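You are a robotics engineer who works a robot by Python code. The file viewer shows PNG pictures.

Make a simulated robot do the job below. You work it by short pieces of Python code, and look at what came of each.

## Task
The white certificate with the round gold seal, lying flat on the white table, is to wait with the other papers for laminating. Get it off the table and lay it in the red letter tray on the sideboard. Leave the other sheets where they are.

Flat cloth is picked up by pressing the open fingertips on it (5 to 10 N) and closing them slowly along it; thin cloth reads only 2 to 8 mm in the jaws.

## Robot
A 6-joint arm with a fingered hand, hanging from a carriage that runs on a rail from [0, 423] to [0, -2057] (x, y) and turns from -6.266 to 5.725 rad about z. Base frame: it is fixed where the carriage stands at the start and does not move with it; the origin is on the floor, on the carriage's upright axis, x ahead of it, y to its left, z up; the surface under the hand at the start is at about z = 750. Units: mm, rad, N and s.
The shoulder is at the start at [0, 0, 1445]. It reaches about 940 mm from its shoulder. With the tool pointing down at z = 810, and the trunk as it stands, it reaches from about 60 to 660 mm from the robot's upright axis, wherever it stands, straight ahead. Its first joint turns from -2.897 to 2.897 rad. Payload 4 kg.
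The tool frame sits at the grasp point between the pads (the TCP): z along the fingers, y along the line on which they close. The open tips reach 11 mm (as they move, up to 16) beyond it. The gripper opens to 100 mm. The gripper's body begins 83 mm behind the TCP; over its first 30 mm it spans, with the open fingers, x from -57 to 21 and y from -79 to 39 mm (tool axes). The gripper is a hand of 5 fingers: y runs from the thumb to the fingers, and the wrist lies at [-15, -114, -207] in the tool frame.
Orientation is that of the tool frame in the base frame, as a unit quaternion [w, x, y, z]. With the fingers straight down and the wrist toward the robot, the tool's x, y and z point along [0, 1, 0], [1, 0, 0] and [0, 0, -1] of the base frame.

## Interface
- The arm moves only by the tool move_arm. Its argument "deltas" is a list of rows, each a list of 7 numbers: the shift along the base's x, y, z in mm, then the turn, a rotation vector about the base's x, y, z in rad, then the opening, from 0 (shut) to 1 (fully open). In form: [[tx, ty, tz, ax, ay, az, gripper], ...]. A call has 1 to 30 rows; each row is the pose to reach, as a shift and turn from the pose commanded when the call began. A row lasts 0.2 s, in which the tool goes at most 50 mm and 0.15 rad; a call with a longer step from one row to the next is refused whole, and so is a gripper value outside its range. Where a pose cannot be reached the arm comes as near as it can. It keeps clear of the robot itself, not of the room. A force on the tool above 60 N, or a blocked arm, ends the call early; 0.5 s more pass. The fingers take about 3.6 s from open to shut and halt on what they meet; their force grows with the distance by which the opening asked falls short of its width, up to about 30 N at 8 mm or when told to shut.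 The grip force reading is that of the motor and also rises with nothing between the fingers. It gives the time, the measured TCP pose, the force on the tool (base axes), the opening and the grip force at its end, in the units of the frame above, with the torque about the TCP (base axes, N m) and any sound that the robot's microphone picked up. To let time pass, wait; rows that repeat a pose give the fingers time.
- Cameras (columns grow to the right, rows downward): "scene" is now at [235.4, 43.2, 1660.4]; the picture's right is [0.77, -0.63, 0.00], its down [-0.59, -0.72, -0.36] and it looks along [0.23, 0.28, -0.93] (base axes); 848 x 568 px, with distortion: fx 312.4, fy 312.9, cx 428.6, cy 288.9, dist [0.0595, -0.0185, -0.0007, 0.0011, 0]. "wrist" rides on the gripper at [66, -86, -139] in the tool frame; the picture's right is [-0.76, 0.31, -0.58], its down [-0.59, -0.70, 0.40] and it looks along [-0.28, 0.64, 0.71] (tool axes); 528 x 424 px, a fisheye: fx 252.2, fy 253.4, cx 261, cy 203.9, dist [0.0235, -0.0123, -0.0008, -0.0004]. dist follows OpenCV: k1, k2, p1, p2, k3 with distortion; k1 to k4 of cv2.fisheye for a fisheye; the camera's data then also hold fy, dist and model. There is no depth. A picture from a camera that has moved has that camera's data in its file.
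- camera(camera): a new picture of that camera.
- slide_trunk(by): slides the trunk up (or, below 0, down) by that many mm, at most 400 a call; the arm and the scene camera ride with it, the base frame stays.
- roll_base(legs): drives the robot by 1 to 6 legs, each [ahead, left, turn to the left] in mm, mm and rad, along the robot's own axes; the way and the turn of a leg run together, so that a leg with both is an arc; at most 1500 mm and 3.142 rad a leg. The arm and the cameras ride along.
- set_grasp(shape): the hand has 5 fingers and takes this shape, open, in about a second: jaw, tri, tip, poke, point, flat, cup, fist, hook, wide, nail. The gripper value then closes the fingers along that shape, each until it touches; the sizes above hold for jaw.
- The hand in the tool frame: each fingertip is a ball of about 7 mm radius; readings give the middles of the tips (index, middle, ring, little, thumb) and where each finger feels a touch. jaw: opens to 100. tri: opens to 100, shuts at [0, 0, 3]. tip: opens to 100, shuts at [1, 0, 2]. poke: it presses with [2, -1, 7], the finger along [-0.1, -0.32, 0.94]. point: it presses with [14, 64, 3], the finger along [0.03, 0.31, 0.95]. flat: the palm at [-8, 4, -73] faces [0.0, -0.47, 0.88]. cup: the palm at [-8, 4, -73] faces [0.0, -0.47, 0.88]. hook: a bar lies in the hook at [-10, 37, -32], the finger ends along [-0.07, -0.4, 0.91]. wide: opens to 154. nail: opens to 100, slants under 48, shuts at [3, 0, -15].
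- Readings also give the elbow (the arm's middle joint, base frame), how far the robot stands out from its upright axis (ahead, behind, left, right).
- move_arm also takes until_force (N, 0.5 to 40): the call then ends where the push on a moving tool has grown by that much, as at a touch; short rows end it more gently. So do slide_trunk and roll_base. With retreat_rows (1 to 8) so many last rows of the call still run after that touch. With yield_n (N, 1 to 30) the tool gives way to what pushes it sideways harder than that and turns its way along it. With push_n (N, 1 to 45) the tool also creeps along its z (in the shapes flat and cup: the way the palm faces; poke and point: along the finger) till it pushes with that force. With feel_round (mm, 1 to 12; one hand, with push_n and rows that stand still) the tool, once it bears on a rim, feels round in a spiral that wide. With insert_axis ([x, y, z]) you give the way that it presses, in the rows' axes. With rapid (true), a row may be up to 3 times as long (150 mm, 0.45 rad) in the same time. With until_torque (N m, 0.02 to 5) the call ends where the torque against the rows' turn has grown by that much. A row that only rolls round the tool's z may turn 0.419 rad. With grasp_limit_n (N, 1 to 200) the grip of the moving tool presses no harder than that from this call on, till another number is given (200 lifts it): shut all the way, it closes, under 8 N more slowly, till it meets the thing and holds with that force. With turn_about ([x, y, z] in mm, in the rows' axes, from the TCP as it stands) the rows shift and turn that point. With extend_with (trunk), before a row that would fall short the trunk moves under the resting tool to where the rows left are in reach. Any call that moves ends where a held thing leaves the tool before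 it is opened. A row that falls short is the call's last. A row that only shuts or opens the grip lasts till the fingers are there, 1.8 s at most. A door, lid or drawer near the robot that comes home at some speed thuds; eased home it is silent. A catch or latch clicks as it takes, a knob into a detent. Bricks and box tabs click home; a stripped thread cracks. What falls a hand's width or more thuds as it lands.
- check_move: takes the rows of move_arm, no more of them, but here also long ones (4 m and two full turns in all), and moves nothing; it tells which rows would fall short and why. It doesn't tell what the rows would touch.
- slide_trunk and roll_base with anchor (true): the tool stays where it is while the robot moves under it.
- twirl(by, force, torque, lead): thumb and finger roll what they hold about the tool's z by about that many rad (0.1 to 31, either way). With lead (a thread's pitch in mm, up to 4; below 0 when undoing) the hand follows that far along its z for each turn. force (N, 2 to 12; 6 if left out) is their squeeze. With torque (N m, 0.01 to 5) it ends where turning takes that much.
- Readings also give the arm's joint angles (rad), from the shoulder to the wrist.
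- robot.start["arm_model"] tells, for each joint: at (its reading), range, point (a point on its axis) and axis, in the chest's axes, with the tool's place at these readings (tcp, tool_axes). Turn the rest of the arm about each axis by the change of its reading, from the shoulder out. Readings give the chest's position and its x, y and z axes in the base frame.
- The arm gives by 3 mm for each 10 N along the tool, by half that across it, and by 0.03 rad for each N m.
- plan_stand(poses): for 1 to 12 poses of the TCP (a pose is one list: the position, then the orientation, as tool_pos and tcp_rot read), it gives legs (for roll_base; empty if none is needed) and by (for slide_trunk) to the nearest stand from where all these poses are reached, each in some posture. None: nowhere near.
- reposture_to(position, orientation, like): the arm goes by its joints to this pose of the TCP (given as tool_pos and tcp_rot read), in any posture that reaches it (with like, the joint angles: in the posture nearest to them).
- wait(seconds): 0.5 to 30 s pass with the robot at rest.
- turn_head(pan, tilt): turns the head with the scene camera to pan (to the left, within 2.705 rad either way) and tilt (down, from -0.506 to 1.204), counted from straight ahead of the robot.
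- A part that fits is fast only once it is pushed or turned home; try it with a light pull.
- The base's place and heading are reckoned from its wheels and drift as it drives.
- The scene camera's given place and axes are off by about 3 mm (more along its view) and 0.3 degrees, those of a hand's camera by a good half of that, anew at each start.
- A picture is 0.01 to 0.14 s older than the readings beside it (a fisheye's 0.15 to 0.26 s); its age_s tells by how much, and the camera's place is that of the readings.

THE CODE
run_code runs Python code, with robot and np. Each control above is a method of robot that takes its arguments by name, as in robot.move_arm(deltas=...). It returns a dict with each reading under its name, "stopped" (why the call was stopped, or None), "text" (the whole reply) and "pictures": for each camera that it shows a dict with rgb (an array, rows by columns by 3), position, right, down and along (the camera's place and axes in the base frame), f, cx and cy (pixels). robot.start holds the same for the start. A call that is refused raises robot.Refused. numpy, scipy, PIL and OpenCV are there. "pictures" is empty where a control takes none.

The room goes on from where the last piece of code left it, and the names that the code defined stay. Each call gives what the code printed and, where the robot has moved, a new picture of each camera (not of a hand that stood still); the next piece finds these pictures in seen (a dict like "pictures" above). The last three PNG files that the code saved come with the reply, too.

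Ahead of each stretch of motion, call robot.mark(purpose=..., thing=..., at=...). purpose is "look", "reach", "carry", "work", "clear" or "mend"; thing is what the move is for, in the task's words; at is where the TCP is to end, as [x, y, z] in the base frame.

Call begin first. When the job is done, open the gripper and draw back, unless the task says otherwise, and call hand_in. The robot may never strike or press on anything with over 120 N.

Request:
begin()

```text
The code runs in /workdir/runs/start0.
clock: 0.0
tool_pos: [410.3, -49.7, 965.9]
tcp_rot: [0.001, 0.707, 0.707, -0.001]
ft_force: [-0.3, -0.5, 0.0]
ft_torque: [0.02, -0.02, -0.01]
width: 99.8
finger_force: 0.2
shape: jaw
fingertips: [[6.1, 55.0, -0.1], [-11.4, 56.5, 3.5], [-27.2, 56.9, 0.1], [-42.1, 53.1, -21.3], [-1.0, -58.0, 2.9]]
joint angles: [0.461, -0.005, 0.0, 2.075, -1.239, -1.286, 0.85]
elbow: [32.2, -16.8, 1073.3]
trunk travel left (down, up): [-398.0, 202.0]
robot x, y, heading: [-2.0, -0.5, -0.002]
stands out: [482.0, 95.0, 115.0, 182.0]
chest position: [-0.3, 0.5, 1444.7]
chest axes: [[1.0, 0.0, 0.0], [0.0, 1.0, 0.0], [0.0, 0.0, 1.0]]
head pan, tilt: [0.885, 1.201]
at 0 s; pictures: scene, wrist
```

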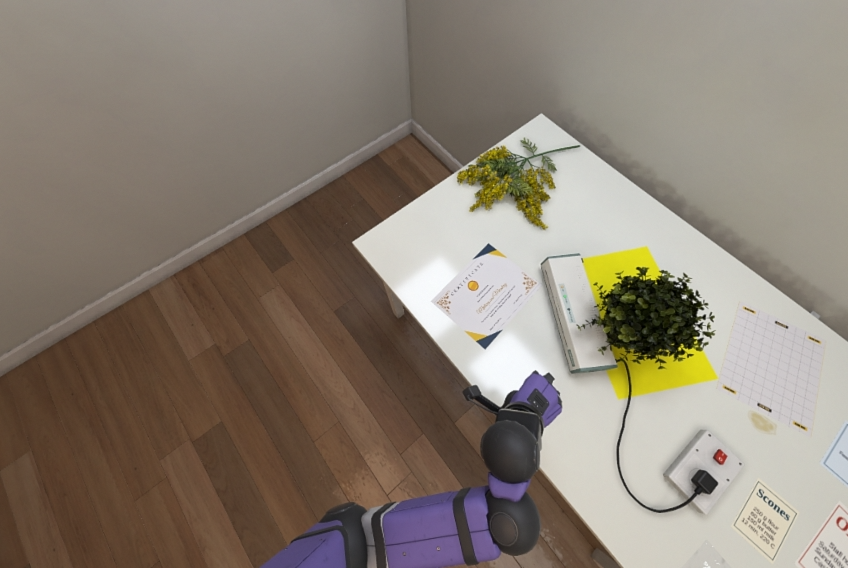

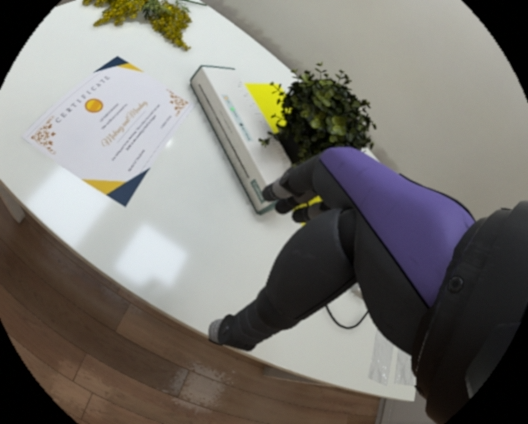

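```python
s=robot.start
for k,v in s.items():
    if k=='pictures':
        for c,p in v.items():
            print(c,{a:(b if a!='rgb' else b.shape) for a,b in p.items()})
    else: print(k,v)
from PIL import Image
im=Image.fromarray(s['pictures']['scene']['rgb'])
im.crop((340,180,640,440)).resize((1200,1040),Image.LANCZOS).save('a.png')
Image.fromarray(s['pictures']['wrist']['rgb']).resize((1320,1060),Image.LANCZOS).save('b.png')
print([a for a in dir(robot) if not a.startswith('_')])
```

```text
stopped None
text clock: 0.0
tool_pos: [410.3, -49.7, 965.9]
tcp_rot: [0.001, 0.707, 0.707, -0.001]
ft_force: [-0.3, -0.5, 0.0]
ft_torque: [0.02, -0.02, -0.01]
width: 99.8
finger_force: 0.2
shape: jaw
fingertips: [[6.1, 55.0, -0.1], [-11.4, 56.5, 3.5], [-27.2, 56.9, 0.1], [-42.1, 53.1, -21.3], [-1.0, -58.0, 2.9]]
joint angles: [0.461, -0.005, 0.0, 2.075, -1.239, -1.286, 0.85]
elbow: [32.2, -16.8, 1073.3]
trunk travel left (down, up): [-398.0, 202.0]
robot x, y, heading: [-2.0, -0.5, -0.002]
stands out: [482.0, 95.0, 115.0, 182.0]
chest position: [-0.3, 0.5, 1444.7]
chest axes: [[1.0, 0.0, 0.0], [0.0, 1.0, 0.0], [0.0, 0.0, 1.0]]
head pan, tilt: [0.885, 1.201]
clock 0.0
tool_pos [410.3, -49.7, 965.9]
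tcp_rot [0.001, 0.707, 0.707, -0.001]
ft_force [-0.3, -0.5, 0.0]
ft_torque [0.02, -0.02, -0.01]
width 99.8
finger_force 0.2
shape jaw
fingertips [[6.1, 55.0, -0.1], [-11.4, 56.5, 3.5], [-27.2, 56.9, 0.1], [-42.1, 53.1, -21.3], [-1.0, -58.0, 2.9]]
joint angles [0.461, -0.005, 0.0, 2.075, -1.239, -1.286, 0.85]
elbow [32.2, -16.8, 1073.3]
trunk travel left (down, up) [-398.0, 202.0]
robot x, y, heading [-2.0, -0.5, -0.002]
stands out [482.0, 95.0, 115.0, 182.0]
chest position [-0.3, 0.5, 1444.7]
chest axes [[1.0, 0.0, 0.0], [0.0, 1.0, 0.0], [0.0, 0.0, 1.0]]
head pan, tilt [0.885, 1.201]
scene {'position': array([ 235.4,   43.2, 1660.4]), 'right': array([ 0.7735, -0.6338,  0.    ]), 'down': array([-0.5908, -0.7209, -0.3624]), 'along': array([ 0.2297,  0.2803, -0.932 ]), 'f': 312.4, 'cx': 428.6, 'cy': 288.9, 'fy': 312.9, 'dist': array([ 0.0595, -0.0185, -0.0007,  0.0011,  0.    ]), 'model': 'radial', 'age_s': 0.036, 'rgb': (568, 848, 3)}
wrist {'position': array([ 326.3,   14.3, 1105.7]), 'right': array([ 0.3066, -0.7564,  0.5777]), 'down': array([-0.7042, -0.5886, -0.397 ]), 'along': array([ 0.6404, -0.2851, -0.7132]), 'f': 252.2, 'cx': 261.0, 'cy': 203.9, 'fy': 253.4, 'dist': array([ 0.0235, -0.0123, -0.0008, -0.0004]), 'model': 'fisheye', 'age_s': 0.192, 'rgb': (424, 528, 3)}
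arm_model {'at': [0.46007, -0.00524, 0.0, 2.07467, -1.23953, -1.28561, 0.84945], 'range': [[-2.86234, 2.86234], [-1.15192, 2.16421], [0.0, 0.0], [0.03491, 2.56563], [-1.46608, 1.46608], [-2.00713, 2.00713], [-3.00197, 3.00197]], 'point': [[0.0, 0.0, 102.8], [0.0, 0.0, 0.0], [-0.5, 0.3, -111.3], [31.9, -15.8, -371.3], [244.4, -121.1, -284.8], [297.2, -64.9, -272.7], [339.3, -64.9, -328.6]], 'axis': [[0.0, 0.0, -1.0], [-0.4441, -0.896, 0.0], [0.0, 0.0, 0.0], [-0.4441, -0.896, 0.0], [0.4285, -0.2124, -0.8782], [0.5997, -0.6601, 0.4522], [0.6014, -0.001, -0.799]], 'slides': [False, False, False, False, False, False, False], 'tcp': [411.3, -50.1, -479.7], 'tool_axes': [[0.0004, 1.0, -0.001], [1.0, -0.0004, -0.0006], [-0.0006, -0.001, -1.0]]}
['Refused', 'start']
at 0 s; pictures: a.png, b.png
```

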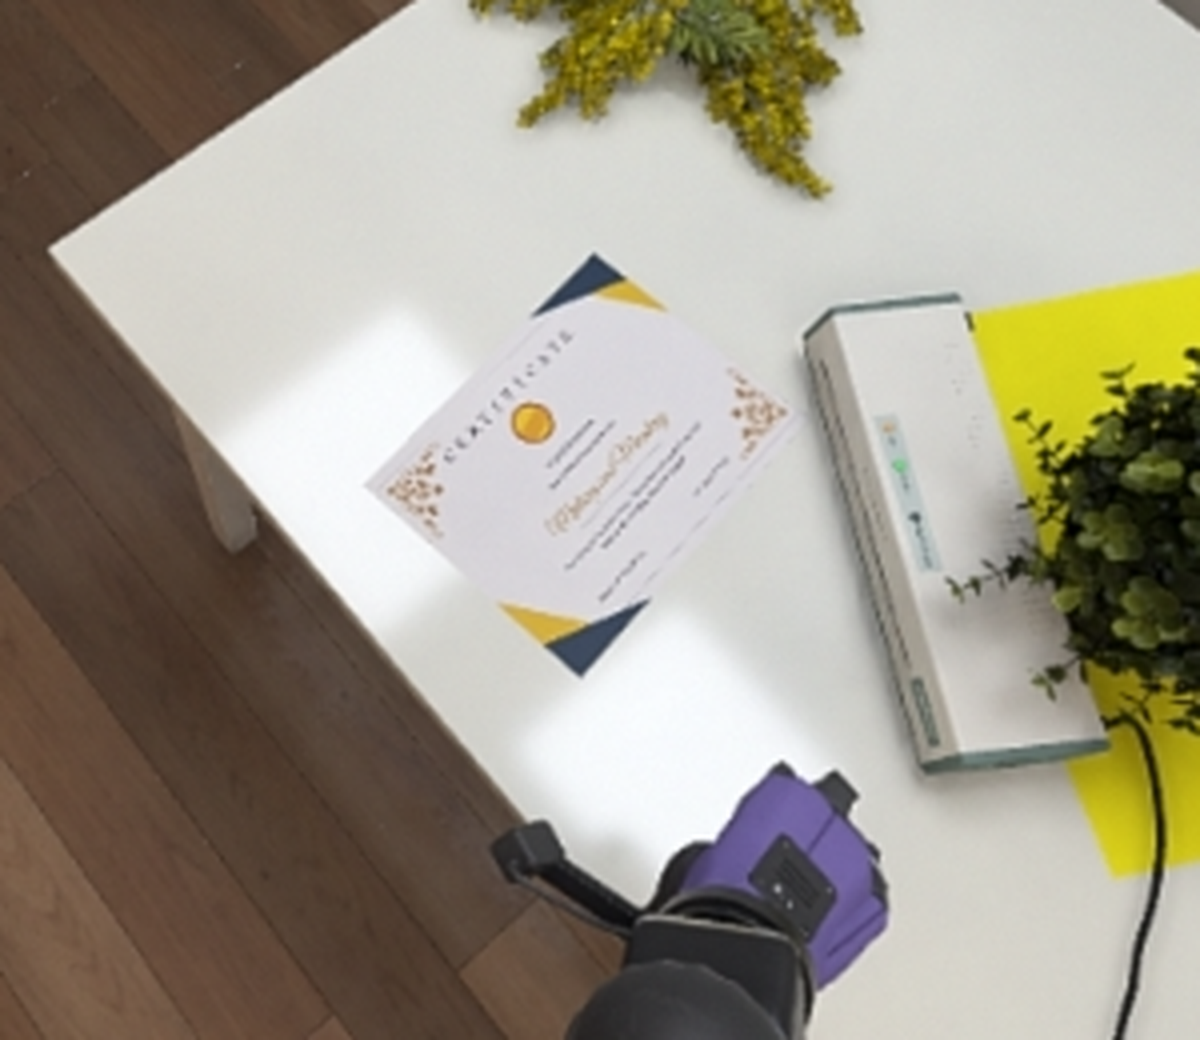

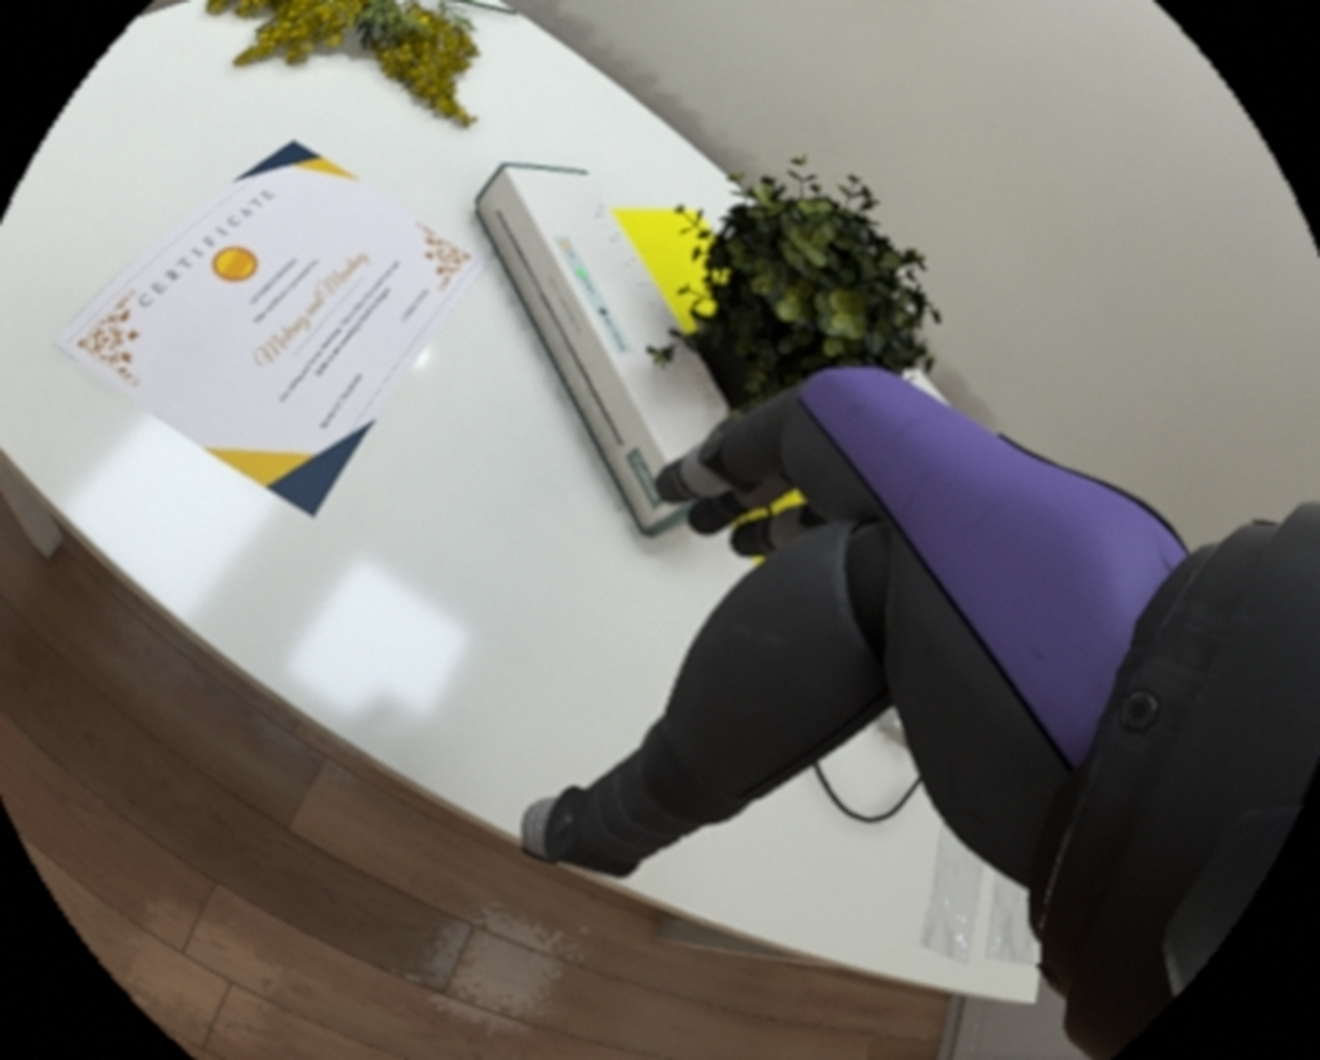

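```python
import cv2
from scipy.spatial.transform import Rotation as Rot
def ray(p,u,v):
    K=np.array([[p['f'],0,p['cx']],[0,p.get('fy',p['f']),p['cy']],[0,0,1.]])
    pt=np.array([[[u,v]]],float)
    if p.get('model')=='fisheye':
        xy=cv2.fisheye.undistortPoints(pt,K,np.array(p['dist'],float))[0,0]
    else:
        xy=cv2.undistortPointsIter(pt,K,np.array(p['dist'],float),None,None,(3,100,1e-9))[0,0]
    d=xy[0]*p['right']+xy[1]*p['down']+p['along']
    return d/np.linalg.norm(d)
def onz(p,u,v,z):
    d=ray(p,u,v); return p['position']+d*(z-p['position'][2])/d[2]
def proj(p,X):
    X=np.atleast_2d(np.array(X,float))-p['position']
    c=np.stack([X@p['right'],X@p['down'],X@p['along']],1)
    K=np.array([[p['f'],0,p['cx']],[0,p.get('fy',p['f']),p['cy']],[0,0,1.]])
    if p.get('model')=='fisheye':
        return cv2.fisheye.projectPoints(c[None],np.zeros(3),np.zeros(3),K,np.array(p['dist'],float))[0][0]
    return cv2.projectPoints(c,np.zeros(3),np.zeros(3),K,np.array(p['dist'],float))[0][:,0]
def tri(obs):
    A=np.zeros((3,3));b=np.zeros(3);L=[]
    for p,u,v in obs:
        d=ray(p,u,v);M=np.eye(3)-np.outer(d,d);A+=M;b+=M@p['position'];L.append((M,p['position']))
    X=np.linalg.solve(A,b)
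    return X,[np.linalg.norm(M@(X-o)) for M,o in L]
np.set_printoptions(precision=3,suppress=True)
S0=s['pictures']['scene'];W0=s['pictures']['wrist']
def cs(u,v): return (340+(u+.5)/4-.5,180+(v+.5)/4-.5)
def cw(u,v): return ((u+.5)/2.5-.5,(v+.5)/2.5-.5)
for a,b in [((594,253),(294,140)),((364,485),(55,345)),((581,678),(314,517)),((808,417),(487,262))]:
    print(tri([(S0,*cs(*a)),(W0,*cw(*b))]),onz(S0,*cs(*a),750),onz(W0,*cw(*b),750))
for a in [(48,248),(200,425),(400,660),(520,812)]: print('edge',onz(S0,*cs(*a),750))
print(onz(S0,541,114,750),onz(S0,620,567,750))
for b in [(0,448),(200,640),(400,765),(700,895),(1035,995)]: print('edge w',onz(W0,*cw(*b),750))
robot.mark(purpose='look',thing='red letter tray on the sideboard',at=s['tool_pos'])
r=robot.turn_head(pan=-1.15,tilt=0.85)
print(r['text'])
```

```text
(array([714.852, 312.501, 757.44 ]), [np.float64(5.184173268199491), np.float64(5.184173268199737)]) [714.967 318.357 750.   ] [727.447 315.558 750.   ]
(array([446.795, 283.032, 743.263]), [np.float64(5.792476108163563), np.float64(5.792476108163509)]) [439.549 282.482 750.   ] [450.29  277.244 750.   ]
(array([461.298,  65.039, 782.63 ]), [np.float64(3.8037482189754703), np.float64(3.8037482189754894)]) [467.327  69.045 750.   ] [477.534  66.833 750.   ]
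(array([737.193, 103.022, 762.119]), [np.float64(2.7229404958506453), np.float64(2.7229404958505974)]) [743.085 106.459 750.   ] [752.737 103.509 750.   ]
edge [368.944 607.819 750.   ]
edge [371.641 402.347 750.   ]
edge [374.163 161.809 750.   ]
edge [370.764  28.25  750.   ]
[1257.029  602.858  750.   ] [ 366.918 -474.993  750.   ]
edge w [379.882 249.457 750.   ]
edge w [378.725  77.044 750.   ]
edge w [384.371 -50.672 750.   ]
edge w [ 394.743 -271.821  750.   ]
edge w [ 391.093 -885.25   750.   ]
clock: 2.4
tool_pos: [410.3, -49.7, 965.9]
tcp_rot: [0.001, 0.707, 0.707, -0.001]
ft_force: [-0.1, 0.0, -0.6]
ft_torque: [-0.02, 0.01, -0.02]
width: 99.8
finger_force: 0.1
shape: jaw
fingertips: [[6.1, 55.0, -0.1], [-11.4, 56.5, 3.5], [-27.2, 56.9, 0.1], [-42.1, 53.1, -21.3], [-1.0, -58.0, 2.9]]
joint angles: [0.461, -0.005, 0.0, 2.075, -1.239, -1.286, 0.85]
elbow: [32.2, -16.8, 1073.3]
trunk travel left (down, up): [-398.0, 202.0]
robot x, y, heading: [-2.0, -0.5, -0.002]
stands out: [482.0, 95.0, 95.0, 182.0]
chest position: [-0.3, 0.5, 1444.7]
chest axes: [[1.0, 0.0, 0.0], [0.0, 1.0, 0.0], [0.0, 0.0, 1.0]]
head pan, tilt: [-1.15, 0.848]
at 2 s; pictures: scene, wrist
```

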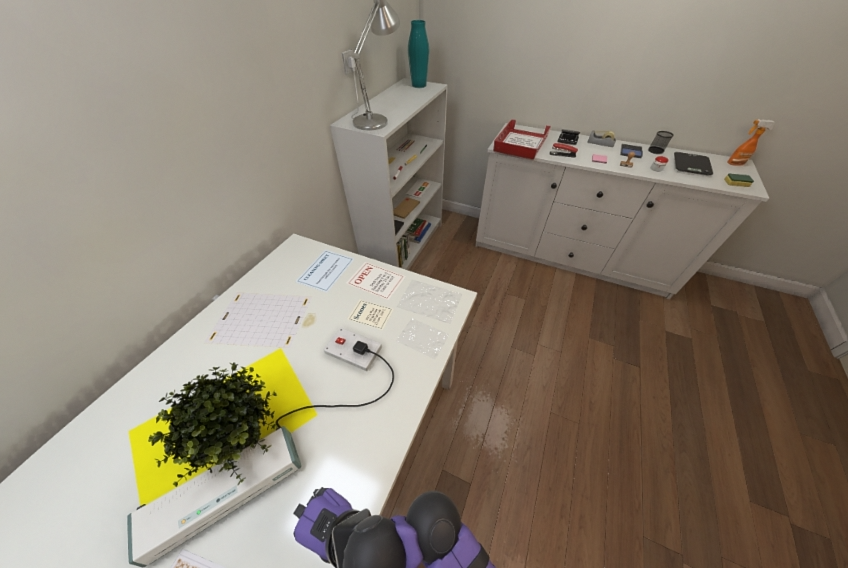

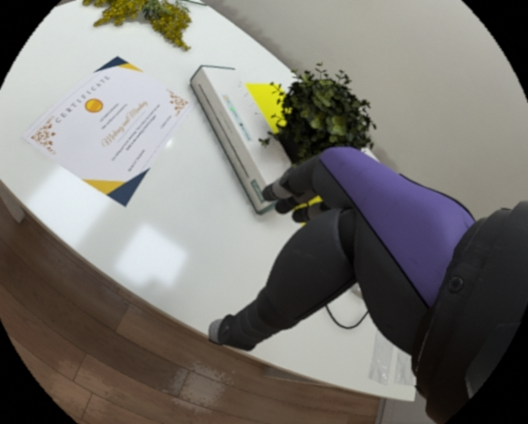

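```python
S1=seen['scene'];W1=seen['wrist']
print({a:(b if a!='rgb' else b.shape) for a,b in S1.items()})
def crop(p,box,k,name):
    Image.fromarray(p['rgb']).crop(box).resize((int((box[2]-box[0])*k),int((box[3]-box[1])*k)),Image.LANCZOS).save(name)
crop(S1,(470,100,610,190),9,'a.png')
crop(S1,(280,220,500,420),5,'b.png')
print('floor',onz(S1,476,246,0),onz(S1,669,298,0))
for z in (750,800,850,900): print(z,onz(S1,488,151,z),onz(S1,769,199,z),onz(S1,494,151,z),onz(S1,534,158,z))
print('table',onz(S1,477,293,750),onz(S1,382,510,750),onz(S1,294,234,750))
print('shelf',onz(S1,441,222,0),onz(S1,408,269,0))
```

```text
{'position': array([ 231.9,  -71.5, 1684.2]), 'right': array([-0.913, -0.408,  0.   ]), 'down': array([-0.307,  0.685, -0.661]), 'along': array([ 0.27 , -0.603, -0.75 ]), 'f': 312.4, 'cx': 428.6, 'cy': 288.9, 'fy': 312.9, 'dist': array([ 0.059, -0.018, -0.001,  0.001,  0.   ]), 'model': 'radial', 'age_s': 0.023, 'rgb': (568, 848, 3)}
floor [  675.471 -2006.793     0.   ] [ -689.036 -2016.998     0.   ]
750 [  700.35  -2043.054   750.   ] [ -744.076 -2064.925   750.   ] [  665.408 -2057.827   750.   ] [  414.318 -2063.268   750.   ]
800 [  675.278 -1937.533   800.   ] [ -691.841 -1958.233   800.   ] [  642.206 -1951.515   800.   ] [  404.555 -1956.665   800.   ]
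850 [  650.206 -1832.012   850.   ] [ -639.605 -1851.542   850.   ] [  619.004 -1845.203   850.   ] [  394.791 -1850.062   850.   ]
900 [  625.134 -1726.491   900.   ] [ -587.369 -1744.85    900.   ] [  595.802 -1738.892   900.   ] [  385.028 -1743.459   900.   ]
table [ 385.538 -880.477  750.   ] [ 380.326 -126.018  750.   ] [1278.332 -876.259  750.   ]
shelf [ 1058.643 -2185.715     0.   ] [ 1063.089 -1544.9       0.   ]
at 2 s; pictures: a.png, b.png
```

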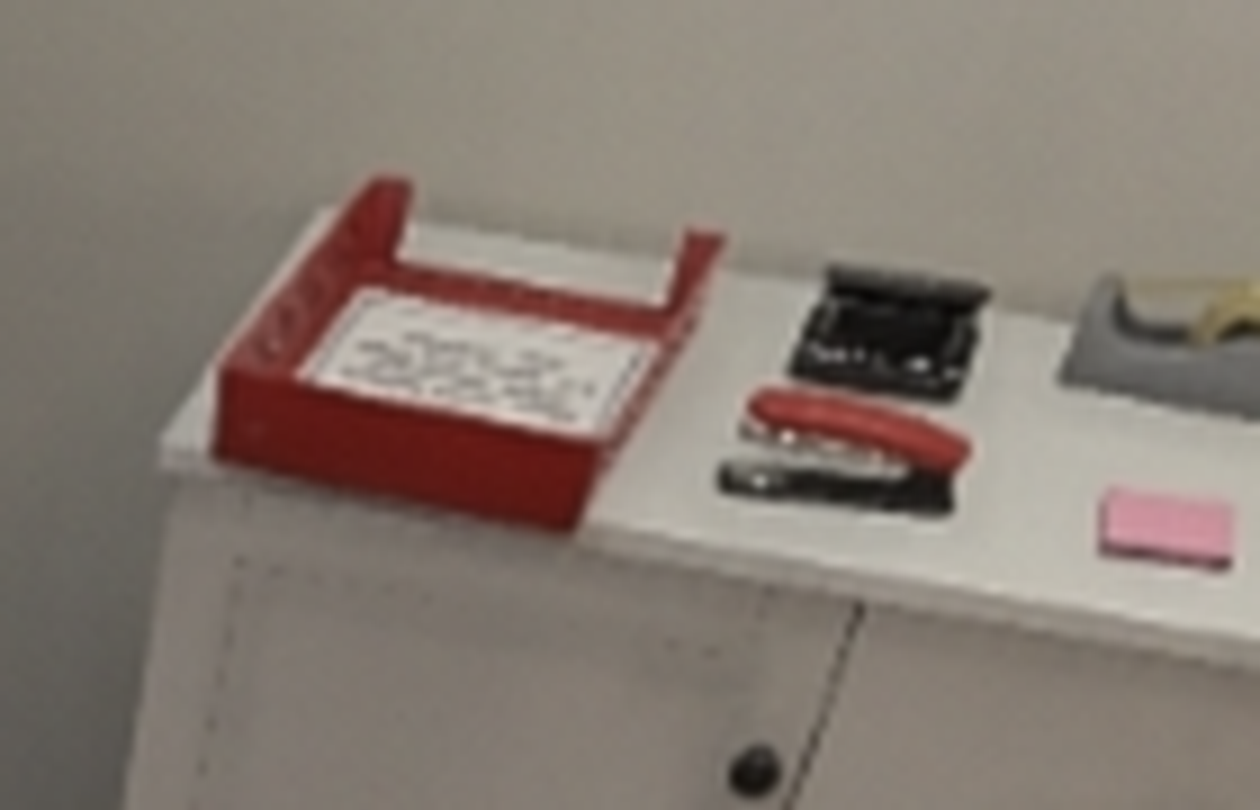

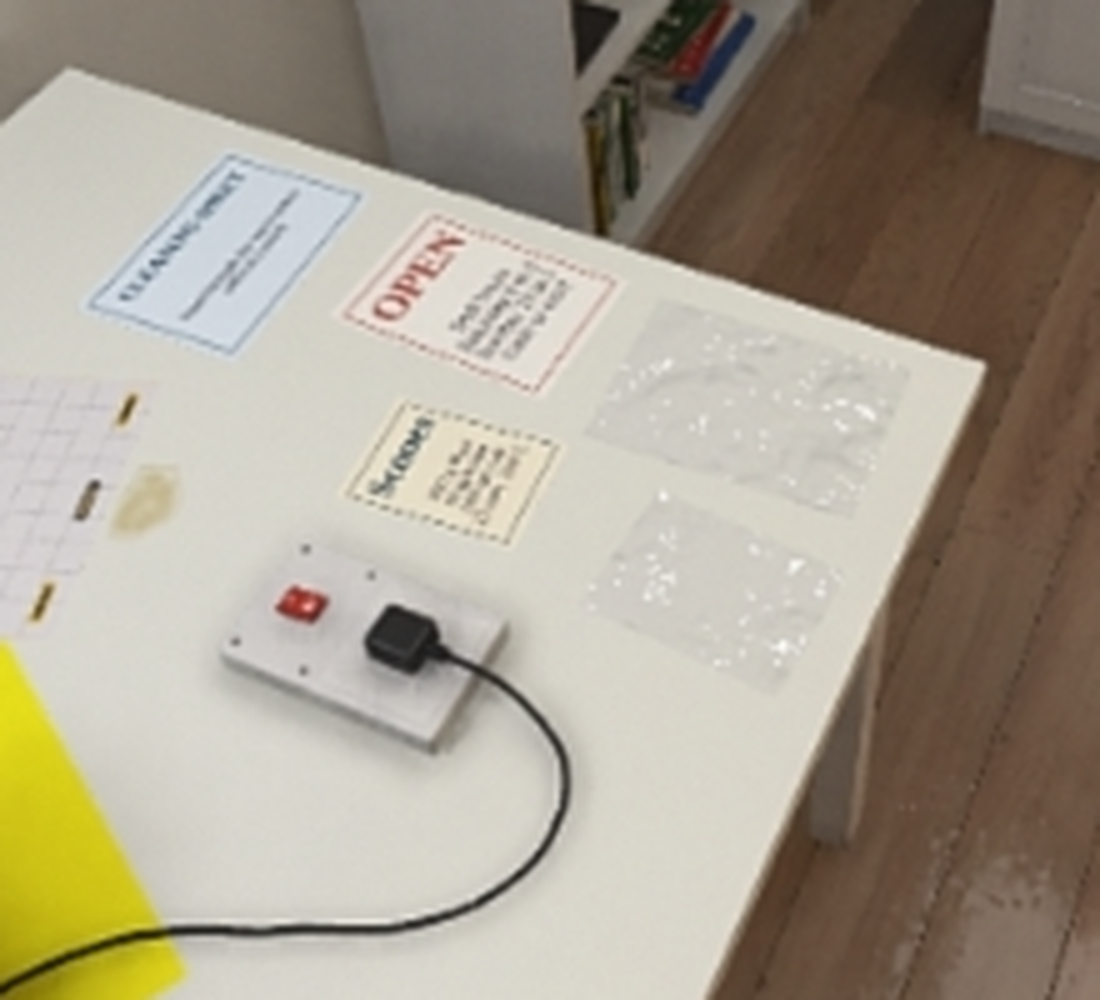

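```python
from scipy.optimize import least_squares
am=s['arm_model']
AT=np.array(am['at']);RG=np.array(am['range']);PT=np.array(am['point']);AX=np.array(am['axis'])
T0=np.array(am['tcp']);R0=np.array(am['tool_axes']).T
def fk(q,pts=False):
    R=np.eye(3);t=np.zeros(3);P=[]
    for i in range(7):
        P.append(R@PT[i]+t)
        if i==2: continue
        Ri=Rot.from_rotvec(AX[i]/np.linalg.norm(AX[i])*(q[i]-AT[i])).as_matrix()
        ti=PT[i]-Ri@PT[i]
        t=R@ti+t;R=R@Ri
    return (R@T0+t,R@R0,np.array(P)) if pts else (R@T0+t,R@R0)
IDX=[0,1,3,4,5,6]
def ik(p,R,q0,chest=(0,0,1444.7),hd=0):
    H=Rot.from_euler('z',hd).as_matrix()
    p=H.T@(np.array(p,float)-np.array(chest));R=H.T@R
    def f(x):
        q=np.zeros(7);q[IDX]=x
        a,b=fk(q)
        return np.r_[(a-p)/200,Rot.from_matrix(b@R.T).as_rotvec()]
    x0=np.clip(np.array(q0)[IDX],RG[IDX,0]+1e-4,RG[IDX,1]-1e-4)
    o=least_squares(f,x0,bounds=(RG[IDX,0],RG[IDX,1]))
    q=np.zeros(7);q[IDX]=o.x
    return q,np.linalg.norm(o.fun)
def allik(p,R,chest=(0,0,1444.7),hd=0,n=14):
    rng=np.random.default_rng(0);out=[]
    for i in range(n):
        q,e=ik(p,R,rng.uniform(RG[:,0],RG[:,1])*0.8,chest,hd)
        if e<1e-3 and not any(np.abs(q-o).max()<0.02 for o in out): out.append(q)
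    return out
RD=np.array([[0,1,0],[1,0,0],[0,0,-1.]]).T
def ori(pitch,yaw=0,roll=0):
    # pitch: degrees below horizontal of tool z
    return Rot.from_euler('z',yaw,degrees=True).as_matrix()@Rot.from_euler('y',pitch-90,degrees=True).as_matrix()@RD@Rot.from_euler('z',roll,degrees=True).as_matrix()
print(fk(np.zeros(7),True))
import time;t=time.time()
for ch in [(0,0,1444.7),(0,0,1300),(0,190,1300),(0,190,1200)]:
    print('chest',ch)
    for nm,p,R in [('start',(410,-50+ch[1],966+ch[2]-1444.7),ori(90)),('press',(600,195,761),ori(90,7)),('slid',(465,195,761),ori(90)),('pinch30',(350,190,750),ori(30)),('pinch10',(350,190,750),ori(10)),('pre10',(290,190,750),ori(10)),('palmup',(350,190,750),ori(0,0,180))]:
        print(' ',nm,allik(p,R,ch,n=8))
print(time.time()-t)
```

```text
(array([ -33.192,   15.036, -932.805]), array([[ 0.   ,  0.799, -0.602],
       [ 1.   , -0.   ,  0.   ],
       [ 0.   , -0.602, -0.799]]), array([[   0.   ,    0.   ,  102.8  ],
       [   0.   ,    0.   ,    0.   ],
       [   0.002,    0.047, -111.302],
       [  37.544,    0.007, -371.108],
       [   0.095,    0.032, -620.757],
       [   0.037,    0.003, -698.812],
       [   0.115,    0.041, -768.792]]))
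chest (0, 0, 1444.7)
  start [array([ 0.465, -0.002,  0.   ,  2.079, -1.272, -1.284,  0.879])]
  press []
  slid [array([-0.557,  0.147,  0.   ,  1.176,  0.431, -0.706,  0.171])]
  pinch30 []
  pinch10 []
  pre10 []
  palmup [array([-1.21 , -0.03 ,  0.   ,  0.959,  0.905, -0.318, -2.511]), array([ 1.927, -0.815,  0.   ,  0.949, -0.929, -0.364,  1.462])]
chest (0, 0, 1300)
  start [array([ 0.465, -0.002,  0.   ,  2.079, -1.272, -1.284,  0.879])]
  press [array([-0.37 ,  0.43 ,  0.   ,  1.224,  0.279, -1.005, -0.038])]
  slid [array([-0.626,  0.14 ,  0.   ,  1.655,  0.869, -1.091, -0.286])]
  pinch30 []
  pinch10 []
  pre10 []
  palmup []
chest (0, 190, 1300)
  start [array([ 0.465, -0.002,  0.   ,  2.079, -1.272, -1.284,  0.879])]
  press [array([ 0.089,  0.346,  0.   ,  1.352, -0.256, -1.049,  0.054])]
  slid [array([ 0.043, -0.037,  0.   ,  1.844, -0.065, -1.161,  0.025])]
  pinch30 [array([ 0.611, -0.473,  0.   ,  1.471, -0.746,  0.574, -0.38 ])]
  pinch10 [array([-0.139, -0.285,  0.   ,  1.037,  0.429,  1.269,  0.348])]
  pre10 [array([-0.066, -0.419,  0.   ,  1.122,  0.251,  1.332,  0.214])]
  palmup []
chest (0, 190, 1200)
  start [array([ 0.465, -0.002,  0.   ,  2.079, -1.272, -1.284,  0.879])]
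  press [array([ 0.145,  0.422,  0.   ,  1.563, -0.648, -1.304,  0.415])]
  slid [array([-0.082,  0.06 ,  0.   ,  2.069,  0.52 , -1.471, -0.452])]
  pinch30 [array([ 0.455, -0.628,  0.   ,  1.922, -0.487,  0.369, -0.129])]
  pinch10 [array([ 0.614, -0.461,  0.   ,  1.526, -0.888,  0.848, -0.435])]
  pre10 [array([-0.224, -0.633,  0.   ,  1.634,  0.386,  1.018,  0.23 ])]
  palmup []
4.223738670349121
at 2 s; pictures: none, as the robot has not moved
```

```python
def jac(q):
    p,R=fk(q);J=[]
    for i in IDX:
        d=q.copy();d[i]+=1e-5;a,b=fk(d)
        J.append(np.r_[(a-p)/300,Rot.from_matrix(b@R.T).as_rotvec()]/1e-5)
    return np.array(J).T
def smin(q): 
    J=jac(q);return np.linalg.svd(J)[1][-1]*np.sign(np.linalg.det(J))
def marg(q): return min((q-RG[:,0])[IDX].min(),(RG[:,1]-q)[IDX].min())
Rz=lambda a:Rot.from_euler('z',a,degrees=True).as_matrix()
Ry=lambda a:Rot.from_euler('y',a,degrees=True).as_matrix()
Rx=lambda a:Rot.from_euler('x',a,degrees=True).as_matrix()
def sori(pitch,yaw,delta): return Rz(yaw)@Ry(pitch)@ori(0,delta)
t=time.time()
for dl in (0,20):
  for yc in (-1450,-1600,-1750,-1900):
    for cz in (1100,1250):
        out=[];q=np.array([0.4,0.3,0,1.2,0.8,0.5,0.5])
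        for pit,z in [(0,980),(15,940),(30,890),(50,860),(70,840)]:
            q,e=ik((530,-2070,z),sori(pit,-90,dl),q,(0,yc,cz))
            out.append('%5.2f/%4.2f'%(smin(q),marg(q)) if e<2e-3 else '  --%.2f  '%e)
        print(dl,yc,cz,out)
print(time.time()-t)
print('lam',onz(S0,*cs(803,345),750),onz(S0,*cs(925,772),750))
```

```text
0 -1450 1100 ['  --0.10  ', '  --0.05  ', '  --0.02  ', '-0.04/0.27', '  --0.04  ']
0 -1450 1250 ['  --0.31  ', '  --0.25  ', '  --0.22  ', '  --0.16  ', '  --0.16  ']
0 -1600 1100 ['-0.15/0.34', '-0.21/0.28', '-0.24/0.21', '-0.28/0.11', '-0.26/0.01']
0 -1600 1250 ['  --0.16  ', '  --0.10  ', '  --0.06  ', '-0.11/0.25', '-0.19/0.30']
0 -1750 1100 ['-0.21/0.17', '-0.24/0.05', '  --0.04  ', '  --0.17  ', '  --0.33  ']
0 -1750 1250 ['  --0.14  ', '  --0.11  ', '  --0.10  ', '  --0.06  ', '  --0.08  ']
0 -1900 1100 ['  --0.05  ', '  --0.16  ', '  --0.28  ', '  --0.43  ', '  --0.57  ']
0 -1900 1250 ['  --0.27  ', '  --0.32  ', '  --0.35  ', '  --0.36  ', '  --0.37  ']
20 -1450 1100 ['-0.20/0.80', '-0.26/0.90', '-0.29/0.84', '-0.34/0.78', '-0.32/0.78']
20 -1450 1250 ['  --0.14  ', '  --0.08  ', '  --0.05  ', '-0.11/0.45', '-0.14/0.48']
20 -1600 1100 ['-0.33/0.84', '-0.36/0.69', '-0.39/0.57', '-0.44/0.42', '-0.35/0.24']
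20 -1600 1250 ['-0.10/0.55', '-0.19/0.56', '-0.23/0.55', '-0.33/0.57', '-0.39/0.60']
20 -1750 1100 ['-0.36/0.61', '-0.38/0.42', '-0.40/0.26', '-0.43/0.06', '  --0.12  ']
20 -1750 1250 ['-0.17/0.33', '-0.23/0.27', '-0.27/0.23', '-0.35/0.22', '-0.41/0.18']
20 -1900 1100 ['-0.33/0.34', '-0.34/0.13', '  --0.03  ', '  --0.19  ', '  --0.34  ']
20 -1900 1250 ['  --0.02  ', '  --0.06  ', '  --0.09  ', '  --0.10  ', '  --0.13  ']
0.8405697345733643
lam [785.415 151.818 750.   ] [ 608.052 -128.6    750.   ]
at 2 s; pictures: none, as the robot has not moved
```

```python
def best(p,R,ch):
    L=allik(p,R,ch,n=6)
    L=[q for q in L if abs(q[0])<2.0]
    return ' | '.join('%5.2f/%4.2f'%(smin(q),marg(q)) for q in L if smin(q)<0) or ('pos' if L else 'none')
for yaw in (20,30):
  for yc in (-200,-100,0,100):
    for cz in (1100,1200):
        ch=(0,yc,cz)
        print(yaw,yc,cz,'press',best((597,194,761),ori(90,yaw),ch),' slid',best((462,190,761),ori(90,yaw-7),ch),[ (pt,best((350,180,750),sori(pt,0,yaw),ch),best((290,160,750),sori(pt,0,yaw),ch)) for pt in (10,20)])
```

```text
20 -200 1100 press -0.17/0.69  slid pos [(10, '-0.28/0.42', '-0.29/0.21'), (20, '-0.34/0.42', '-0.35/0.20')]
20 -200 1200 press -0.26/0.92  slid -0.23/0.22 [(10, '-0.06/0.03', 'none'), (20, '-0.21/0.26', '-0.23/0.05')]
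20 -100 1100 press -0.09/0.50  slid pos [(10, '-0.27/0.55', '-0.28/0.21'), (20, '-0.30/0.52', '-0.30/0.18')]
20 -100 1200 press -0.15/0.78  slid -0.15/0.06 [(10, '-0.17/0.26', 'none'), (20, '-0.25/0.38', '-0.26/0.04')]
20 0 1100 press -0.10/0.02  slid pos [(10, '-0.14/0.66', '-0.12/0.20'), (20, '-0.15/0.52', '-0.12/0.10')]
20 0 1200 press -0.11/0.71  slid none [(10, '-0.11/0.59', 'none'), (20, '-0.13/0.68', 'none')]
20 100 1100 press pos  slid pos [(10, '-0.13/0.61', 'none'), (20, '-0.11/0.48', 'pos')]
20 100 1200 press -0.15/0.63  slid none [(10, '-0.13/0.26', 'none'), (20, '-0.12/0.48', 'pos')]
30 -200 1100 press -0.08/0.65  slid pos [(10, '-0.29/0.71', '-0.29/0.47'), (20, '-0.33/0.67', '-0.33/0.43')]
30 -200 1200 press -0.23/0.90  slid -0.16/0.47 [(10, '-0.13/0.40', '-0.15/0.15'), (20, '-0.23/0.53', '-0.24/0.27')]
30 -100 1100 press -0.09/0.53  slid pos [(10, '-0.21/0.76', '-0.18/0.55'), (20, '-0.23/0.63', '-0.20/0.48')]
30 -100 1200 press -0.16/0.79  slid -0.08/0.42 [(10, '-0.15/0.69', '-0.16/0.23'), (20, '-0.19/0.74', '-0.19/0.30')]
30 0 1100 press none  slid pos [(10, '-0.12/0.66', '-0.03/0.50'), (20, '-0.12/0.52', '-0.02/0.43')]
30 0 1200 press -0.17/0.72  slid -0.03/0.28 [(10, '-0.07/0.77', '-0.06/0.33'), (20, '-0.08/0.69', '-0.02/0.56')]
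30 100 1100 press pos  slid pos [(10, '-0.23/0.23', 'none'), (20, '-0.22/0.28', 'none')]
30 100 1200 press -0.22/0.35  slid none [(10, 'none', 'none'), (20, '-0.22/0.11', 'none')]
at 2 s; pictures: none, as the robot has not moved
```

```python
from scipy.spatial.transform import Slerp
def interp(wps,ds=30,da=0.1):
    out=[]
    for (p0,Ra),(p1,Rb) in zip(wps[:-1],wps[1:]):
        p0=np.array(p0,float);p1=np.array(p1,float)
        rv=Rot.from_matrix(Rb@Ra.T).as_rotvec()
        n=max(1,int(np.ceil(max(np.linalg.norm(p1-p0)/ds,np.linalg.norm(rv)/da))))
        for i in range(1,n+1): out.append((p0+(p1-p0)*i/n,Rot.from_rotvec(rv*i/n).as_matrix()@Ra))
    return out
def sim(poses,q,ch,hd=0,verbose=False):
    Q=[q];E=[]
    for p,R in poses:
        q,e=ik(p,R,q,ch,hd);Q.append(q);E.append(e)
        if verbose: print(p,q,'%.3f %.2f'%(e,smin(q)))
    Q=np.array(Q)
    return q,dict(err=round(max(E),3),step=round(np.abs(np.diff(Q,axis=0)).max(),2),trav=round(np.abs(np.diff(Q,axis=0)).sum(),1),marg=round(min(marg(x) for x in Q),2),smin=round(max(smin(x) for x in Q[1:]),2))
q0=np.array(s['joint angles']);print(smin(q0))
for yc in (0,-100,-170):
  for cz in (1170,1210):
    for yp in (15,25):
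      for yg in (25,):
        dz=1444.7-cz
        q,a=sim(interp([((410,-50+yc,966),ori(90)),((597,194,790+dz),ori(90,yp))]),q0,(0,yc,1444.7))
        w=[((597,194,790),ori(90,yp)),((597,194,761),ori(90,yp)),((462,190,761),ori(90,yp-7)),((455,190,800),ori(85,yp-5)),((330,175,830),sori(50,0,yg)),((290,160,755),sori(15,0,yg)),((350,185,750),sori(15,0,yg)),((350,185,950),sori(10,0,yg))]
        q,b=sim(interp(w),q,(0,yc,cz))
        print(yc,cz,yp,yg,{k:float(v) for k,v in a.items()},{k:float(v) for k,v in b.items()})
```

```text
-0.06256462692351387
0 1170 15 25 {'err': 0.009, 'step': 1.19, 'trav': 7.0, 'marg': 0.07, 'smin': 0.0} {'err': 0.129, 'step': 0.48, 'trav': 16.6, 'marg': 0.0, 'smin': -0.05}
0 1170 25 25 {'err': 0.008, 'step': 0.14, 'trav': 3.3, 'marg': 0.0, 'smin': -0.05} {'err': 0.022, 'step': 1.09, 'trav': 19.2, 'marg': 0.0, 'smin': 0.06}
0 1210 15 25 {'err': 0.0, 'step': 0.29, 'trav': 4.5, 'marg': 0.23, 'smin': -0.02} {'err': 0.034, 'step': 0.44, 'trav': 17.1, 'marg': 0.0, 'smin': -0.07}
0 1210 25 25 {'err': 0.0, 'step': 0.09, 'trav': 3.0, 'marg': 0.21, 'smin': -0.06} {'err': 0.0, 'step': 1.22, 'trav': 19.4, 'marg': 0.12, 'smin': -0.02}
-100 1170 15 25 {'err': 0.072, 'step': 1.95, 'trav': 10.8, 'marg': 0.23, 'smin': 0.0} {'err': 0.123, 'step': 0.25, 'trav': 12.7, 'marg': 0.0, 'smin': -0.14}
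-100 1170 25 25 {'err': 0.003, 'step': 0.56, 'trav': 6.6, 'marg': 0.16, 'smin': -0.0} {'err': 0.073, 'step': 0.41, 'trav': 13.9, 'marg': 0.0, 'smin': -0.07}
-100 1210 15 25 {'err': 0.0, 'step': 0.56, 'trav': 6.9, 'marg': 0.23, 'smin': -0.02} {'err': 0.029, 'step': 0.21, 'trav': 13.6, 'marg': 0.0, 'smin': -0.16}
-100 1210 25 25 {'err': 0.0, 'step': 0.24, 'trav': 4.8, 'marg': 0.23, 'smin': -0.03} {'err': 0.0, 'step': 0.29, 'trav': 14.3, 'marg': 0.1, 'smin': -0.1}
-170 1170 15 25 {'err': 0.0, 'step': 1.53, 'trav': 9.3, 'marg': 0.02, 'smin': -0.01} {'err': 0.093, 'step': 0.2, 'trav': 11.7, 'marg': 0.0, 'smin': -0.21}
-170 1170 25 25 {'err': 0.03, 'step': 1.76, 'trav': 11.3, 'marg': 0.23, 'smin': 0.0} {'err': 0.036, 'step': 0.26, 'trav': 12.6, 'marg': 0.0, 'smin': -0.14}
-170 1210 15 25 {'err': 0.0, 'step': 0.71, 'trav': 8.1, 'marg': 0.23, 'smin': -0.02} {'err': 0.0, 'step': 0.19, 'trav': 12.8, 'marg': 0.0, 'smin': -0.17}
-170 1210 25 25 {'err': 0.0, 'step': 0.45, 'trav': 6.8, 'marg': 0.23, 'smin': -0.02} {'err': 0.0, 'step': 0.21, 'trav': 12.9, 'marg': 0.1, 'smin': -0.16}
at 2 s; pictures: none, as the robot has not moved
```

```python
res=[]
for yc in (-80,-150,-220):
  for cz1,cz in ((1210,1210),(1260,1180),(1290,1200)):
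    for yp in (18,26,34):
      for yg in (22,):
        dz=1444.7-cz1
        q,a=sim(interp([((410,-50+yc,966),ori(90)),((597,194,790+dz),ori(90,yp))]),q0,(0,yc,1444.7))
        w=[((597,194,790),ori(90,yp)),((597,194,761),ori(90,yp)),((462,190,761),ori(90,yp-7)),((455,190,800),ori(85,yp-6)),((360,175,835),sori(55,0,yg)),((290,160,755+cz1-cz),sori(15,0,yg))]
        q,b=sim(interp(w),q,(0,yc,cz1))
        w=[((290,160,755),sori(15,0,yg)),((350,185,750),sori(15,0,yg)),((350,185,950),sori(10,0,yg))]
        q,c=sim(interp(w),q,(0,yc,cz))
        print(yc,cz1,cz,yp,[[float(v) for v in d.values()] for d in (a,b,c)])
```

```text
-80 1210 1210 18 [[0.0, 0.47, 6.0, 0.23, -0.02], [0.022, 0.24, 11.0, 0.0, -0.13], [0.0, 0.15, 3.3, 0.02, -0.19]]
-80 1210 1210 26 [[0.0, 0.16, 4.1, 0.23, -0.03], [0.0, 0.33, 11.7, 0.02, -0.08], [0.0, 0.15, 3.3, 0.02, -0.19]]
-80 1210 1210 34 [[0.0, 0.1, 3.5, 0.21, -0.05], [0.0, 0.46, 10.4, 0.02, -0.02], [0.0, 0.15, 3.3, 0.02, -0.19]]
-80 1260 1180 18 [[0.0, 0.3, 5.2, 0.23, -0.04], [0.0, 0.18, 9.1, 0.09, -0.16], [0.0, 0.15, 3.1, 0.09, -0.22]]
-80 1260 1180 26 [[0.0, 0.19, 4.3, 0.23, -0.05], [0.0, 0.19, 8.7, 0.09, -0.11], [0.0, 0.15, 3.1, 0.09, -0.22]]
-80 1260 1180 34 [[0.0, 0.12, 3.9, 0.23, -0.06], [0.0, 0.16, 8.4, 0.09, -0.09], [0.0, 0.15, 3.1, 0.09, -0.22]]
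-80 1290 1200 18 [[0.0, 0.31, 5.2, 0.23, -0.05], [0.0, 0.15, 8.6, 0.05, -0.18], [0.0, 0.14, 3.3, 0.05, -0.2]]
-80 1290 1200 26 [[0.0, 0.23, 4.5, 0.23, -0.06], [0.0, 0.15, 8.3, 0.05, -0.15], [0.0, 0.14, 3.3, 0.05, -0.2]]
-80 1290 1200 34 [[0.0, 0.16, 4.2, 0.23, -0.06], [0.0, 0.15, 8.3, 0.05, -0.14], [0.0, 0.14, 3.3, 0.05, -0.2]]
-150 1210 1210 18 [[0.0, 0.6, 7.5, 0.23, -0.02], [0.0, 0.21, 10.0, 0.01, -0.19], [0.0, 0.17, 3.2, 0.03, -0.18]]
-150 1210 1210 26 [[0.0, 0.36, 6.1, 0.23, -0.02], [0.0, 0.23, 10.1, 0.03, -0.14], [0.0, 0.17, 3.2, 0.03, -0.18]]
-150 1210 1210 34 [[0.0, 0.14, 4.4, 0.23, -0.04], [0.0, 0.31, 10.0, 0.03, -0.08], [0.0, 0.17, 3.2, 0.03, -0.18]]
-150 1260 1180 18 [[0.0, 0.39, 6.5, 0.23, -0.04], [0.0, 0.15, 8.3, 0.11, -0.22], [0.0, 0.14, 2.9, 0.11, -0.23]]
-150 1260 1180 26 [[0.0, 0.27, 5.5, 0.23, -0.04], [0.0, 0.17, 8.1, 0.11, -0.17], [0.0, 0.14, 2.9, 0.11, -0.23]]
-150 1260 1180 34 [[0.0, 0.18, 4.7, 0.23, -0.05], [0.0, 0.17, 8.1, 0.11, -0.13], [0.0, 0.14, 2.9, 0.11, -0.23]]
-150 1290 1200 18 [[0.0, 0.37, 6.3, 0.23, -0.05], [0.0, 0.14, 8.1, 0.06, -0.22], [0.0, 0.16, 3.1, 0.06, -0.2]]
-150 1290 1200 26 [[0.0, 0.28, 5.5, 0.23, -0.05], [0.0, 0.15, 8.0, 0.06, -0.2], [0.0, 0.16, 3.1, 0.06, -0.2]]
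-150 1290 1200 34 [[0.0, 0.21, 4.9, 0.23, -0.06], [0.0, 0.16, 8.1, 0.06, -0.17], [0.0, 0.16, 3.1, 0.06, -0.2]]
-220 1210 1210 18 [[0.0, 0.72, 8.7, 0.23, -0.02], [0.0, 0.27, 9.3, 0.0, -0.15], [0.0, 0.27, 3.6, 0.0, -0.09]]
-220 1210 1210 26 [[0.0, 0.52, 7.8, 0.23, -0.02], [0.0, 0.27, 9.3, 0.0, -0.15], [0.0, 0.27, 3.6, 0.0, -0.09]]
-220 1210 1210 34 [[0.0, 0.29, 6.2, 0.23, -0.02], [0.0, 0.27, 9.3, 0.0, -0.15], [0.0, 0.27, 3.6, 0.0, -0.09]]
-220 1260 1180 18 [[0.0, 0.47, 7.9, 0.23, -0.04], [0.0, 0.17, 8.0, 0.1, -0.21], [0.0, 0.17, 2.9, 0.1, -0.18]]
-220 1260 1180 26 [[0.0, 0.35, 7.0, 0.23, -0.04], [0.0, 0.18, 7.9, 0.1, -0.21], [0.0, 0.17, 2.9, 0.1, -0.18]]
-220 1260 1180 34 [[0.0, 0.25, 6.0, 0.23, -0.04], [0.0, 0.19, 8.0, 0.1, -0.19], [0.0, 0.17, 2.9, 0.1, -0.18]]
-220 1290 1200 18 [[0.0, 0.43, 7.7, 0.23, -0.04], [0.0, 0.24, 8.2, 0.04, -0.13], [0.0, 0.22, 3.3, 0.04, -0.13]]
-220 1290 1200 26 [[0.0, 0.34, 6.9, 0.23, -0.05], [0.0, 0.23, 8.2, 0.04, -0.16], [0.0, 0.22, 3.3, 0.04, -0.13]]
-220 1290 1200 34 [[0.0, 0.26, 6.1, 0.23, -0.05], [0.0, 0.24, 8.3, 0.04, -0.16], [0.0, 0.22, 3.3, 0.04, -0.13]]
at 2 s; pictures: none, as the robot has not moved
```

```python
last=r
def cur():
    q=last['tcp_rot'];return np.array(last['tool_pos'],float),Rot.from_quat([q[1],q[2],q[3],q[0]]).as_matrix()
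def show(r,keys=('stopped','clock','tool_pos','tcp_rot','ft_force','ft_torque','width','finger_force','joint angles','chest position','robot x, y, heading')):
    print(r['text'])
def rows_of(poses,g):
    p0,Ra=cur()
    g=np.broadcast_to(g,(len(poses),))
    return [[*map(float,p-p0),*map(float,Rot.from_matrix(R@Ra.T).as_rotvec()),float(gi)] for (p,R),gi in zip(poses,g)]
def go(poses,g,**kw):
    global last
    last=robot.move_arm(deltas=rows_of(poses,g),**kw);return last
robot.mark(purpose='reach',thing='white certificate with the gold seal',at=[600,194,761])
last=robot.turn_head(pan=0.95,tilt=1.2)
last=robot.roll_base(legs=[[0,-100,0]]);print(last['stopped'],last['tool_pos'],last['robot x, y, heading'])
P=interp([cur(),((600,196,965),ori(90,33))],ds=35,da=0.1)
print(robot.check_move(deltas=rows_of(P,1))['text'])
go(P,1);show(last)
```

```text
None [411.4, -149.8, 965.8] [0.3, -99.8, -0.0]
every row is in reach
fingertips at the last pose, as now bent (base frame): [[643.0, 232.0, 965.0], [654.0, 219.0, 960.0], [663.0, 204.0, 964.0], [668.0, 190.0, 985.0], [551.0, 165.0, 962.0]]
clock: 9.0
tool_pos: [601.8, 197.3, 963.6]
tcp_rot: [-0.003, 0.479, 0.878, -0.001]
ft_force: [-0.4, -0.2, 0.2]
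ft_torque: [-0.03, 0.01, 0.0]
width: 99.8
finger_force: 0.0
shape: jaw
fingertips: [[6.1, 55.0, -0.1], [-11.4, 56.5, 3.5], [-27.2, 56.9, 0.1], [-42.1, 53.1, -21.3], [-1.0, -58.0, 2.9]]
joint angles: [-0.37, 0.576, 0.0, 1.162, -0.269, -1.091, 0.079]
elbow: [219.4, -12.9, 1153.9]
joints allow a turn about the tool's z of: [1.047, -0.698]
trunk travel left (down, up): [-398.0, 202.0]
robot x, y, heading: [0.3, -100.2, -0.0]
stands out: [680.0, 96.0, 342.0, 94.0]
chest position: [-0.2, -100.5, 1443.9]
chest axes: [[1.0, 0.0, -0.0002], [0.0, 1.0, -0.0002], [0.0002, 0.0002, 1.0]]
head pan, tilt: [0.948, 1.199]
at 9 s; pictures: scene, wrist
```

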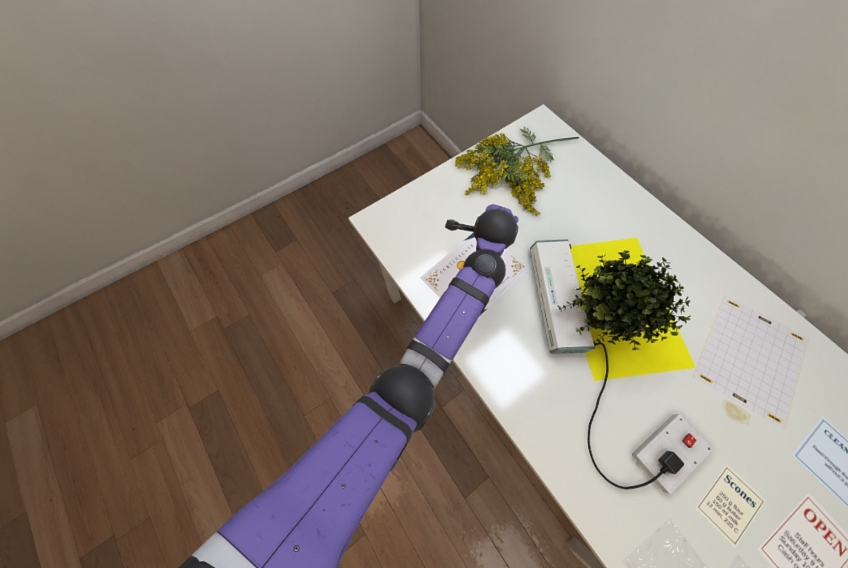

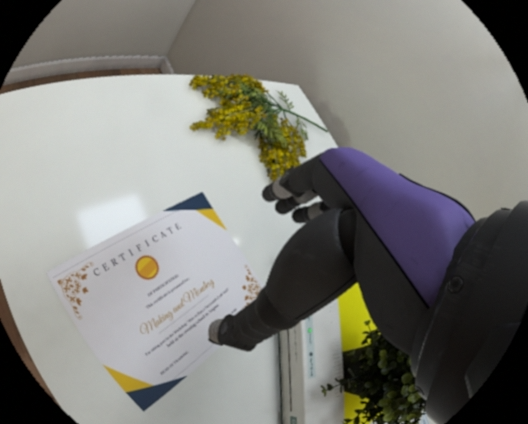

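```python
W2=seen['wrist'];S2=seen['scene']
for a,b in [((202,192),(294,140)),((48,274),(55,345)),((143,411),(314,517))]:
    print(onz(W2,*a,750),tri([(W2,*a),(W0,*cw(*b))]))
print('edge',onz(W2,0,308,750),onz(W2,33,370,750))
last=robot.slide_trunk(by=-175);print(last['stopped'],last['tool_pos'],last['ft_force'])
p,R=cur()
P=interp([(p,R),((p[0],p[1],752),ori(90,33))],ds=2.5)
go(P,1,until_force=2.5);show(last)
```

```text
[724.946 315.705 750.   ] (array([724.828, 314.709, 751.473]), [np.float64(0.9447784746406486), np.float64(0.9447784746405402)])
[452.086 278.244 750.   ] (array([451.492, 279.068, 747.169]), [np.float64(0.3310640892580222), np.float64(0.3310640892579248)])
[476.886  68.465 750.   ] (array([477.379,  67.474, 748.887]), [np.float64(0.7675523344707825), np.float64(0.7675523344706325)])
edge [366.421 261.445 750.   ] [374.226 177.571 750.   ]
None [601.4, 196.7, 790.3] [0.4, -0.6, -0.6]
clock: 15.0
tool_pos: [602.6, 194.0, 761.7]
tcp_rot: [0.001, 0.477, 0.879, 0.001]
ft_force: [0.5, -0.5, 0.6]
ft_torque: [-0.02, 0.04, -0.02]
width: 99.8
finger_force: 0.0
shape: jaw
fingertips: [[6.1, 55.0, -0.1], [-11.4, 56.5, 3.5], [-27.2, 56.9, 0.1], [-42.1, 53.1, -21.3], [-1.0, -58.0, 2.9]]
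joint angles: [-0.372, 0.567, 0.0, 1.089, -0.23, -1.007, 0.031]
elbow: [213.2, -14.5, 979.3]
joints allow a turn about the tool's z of: [1.047, -0.698]
trunk travel left (down, up): [-223.0, 377.0]
robot x, y, heading: [0.3, -100.2, -0.0]
stands out: [681.0, 96.0, 341.0, 94.0]
chest position: [-0.1, -99.9, 1269.9]
chest axes: [[1.0, 0.0, 0.0001], [0.0, 1.0, 0.0], [-0.0001, 0.0, 1.0]]
head pan, tilt: [0.948, 1.199]
stopped in row 14: the force on the tool changed by as much as was asked; the commanded pose now lies on the row's line, as far along as the tool got
at 15 s; pictures: scene, wrist
```

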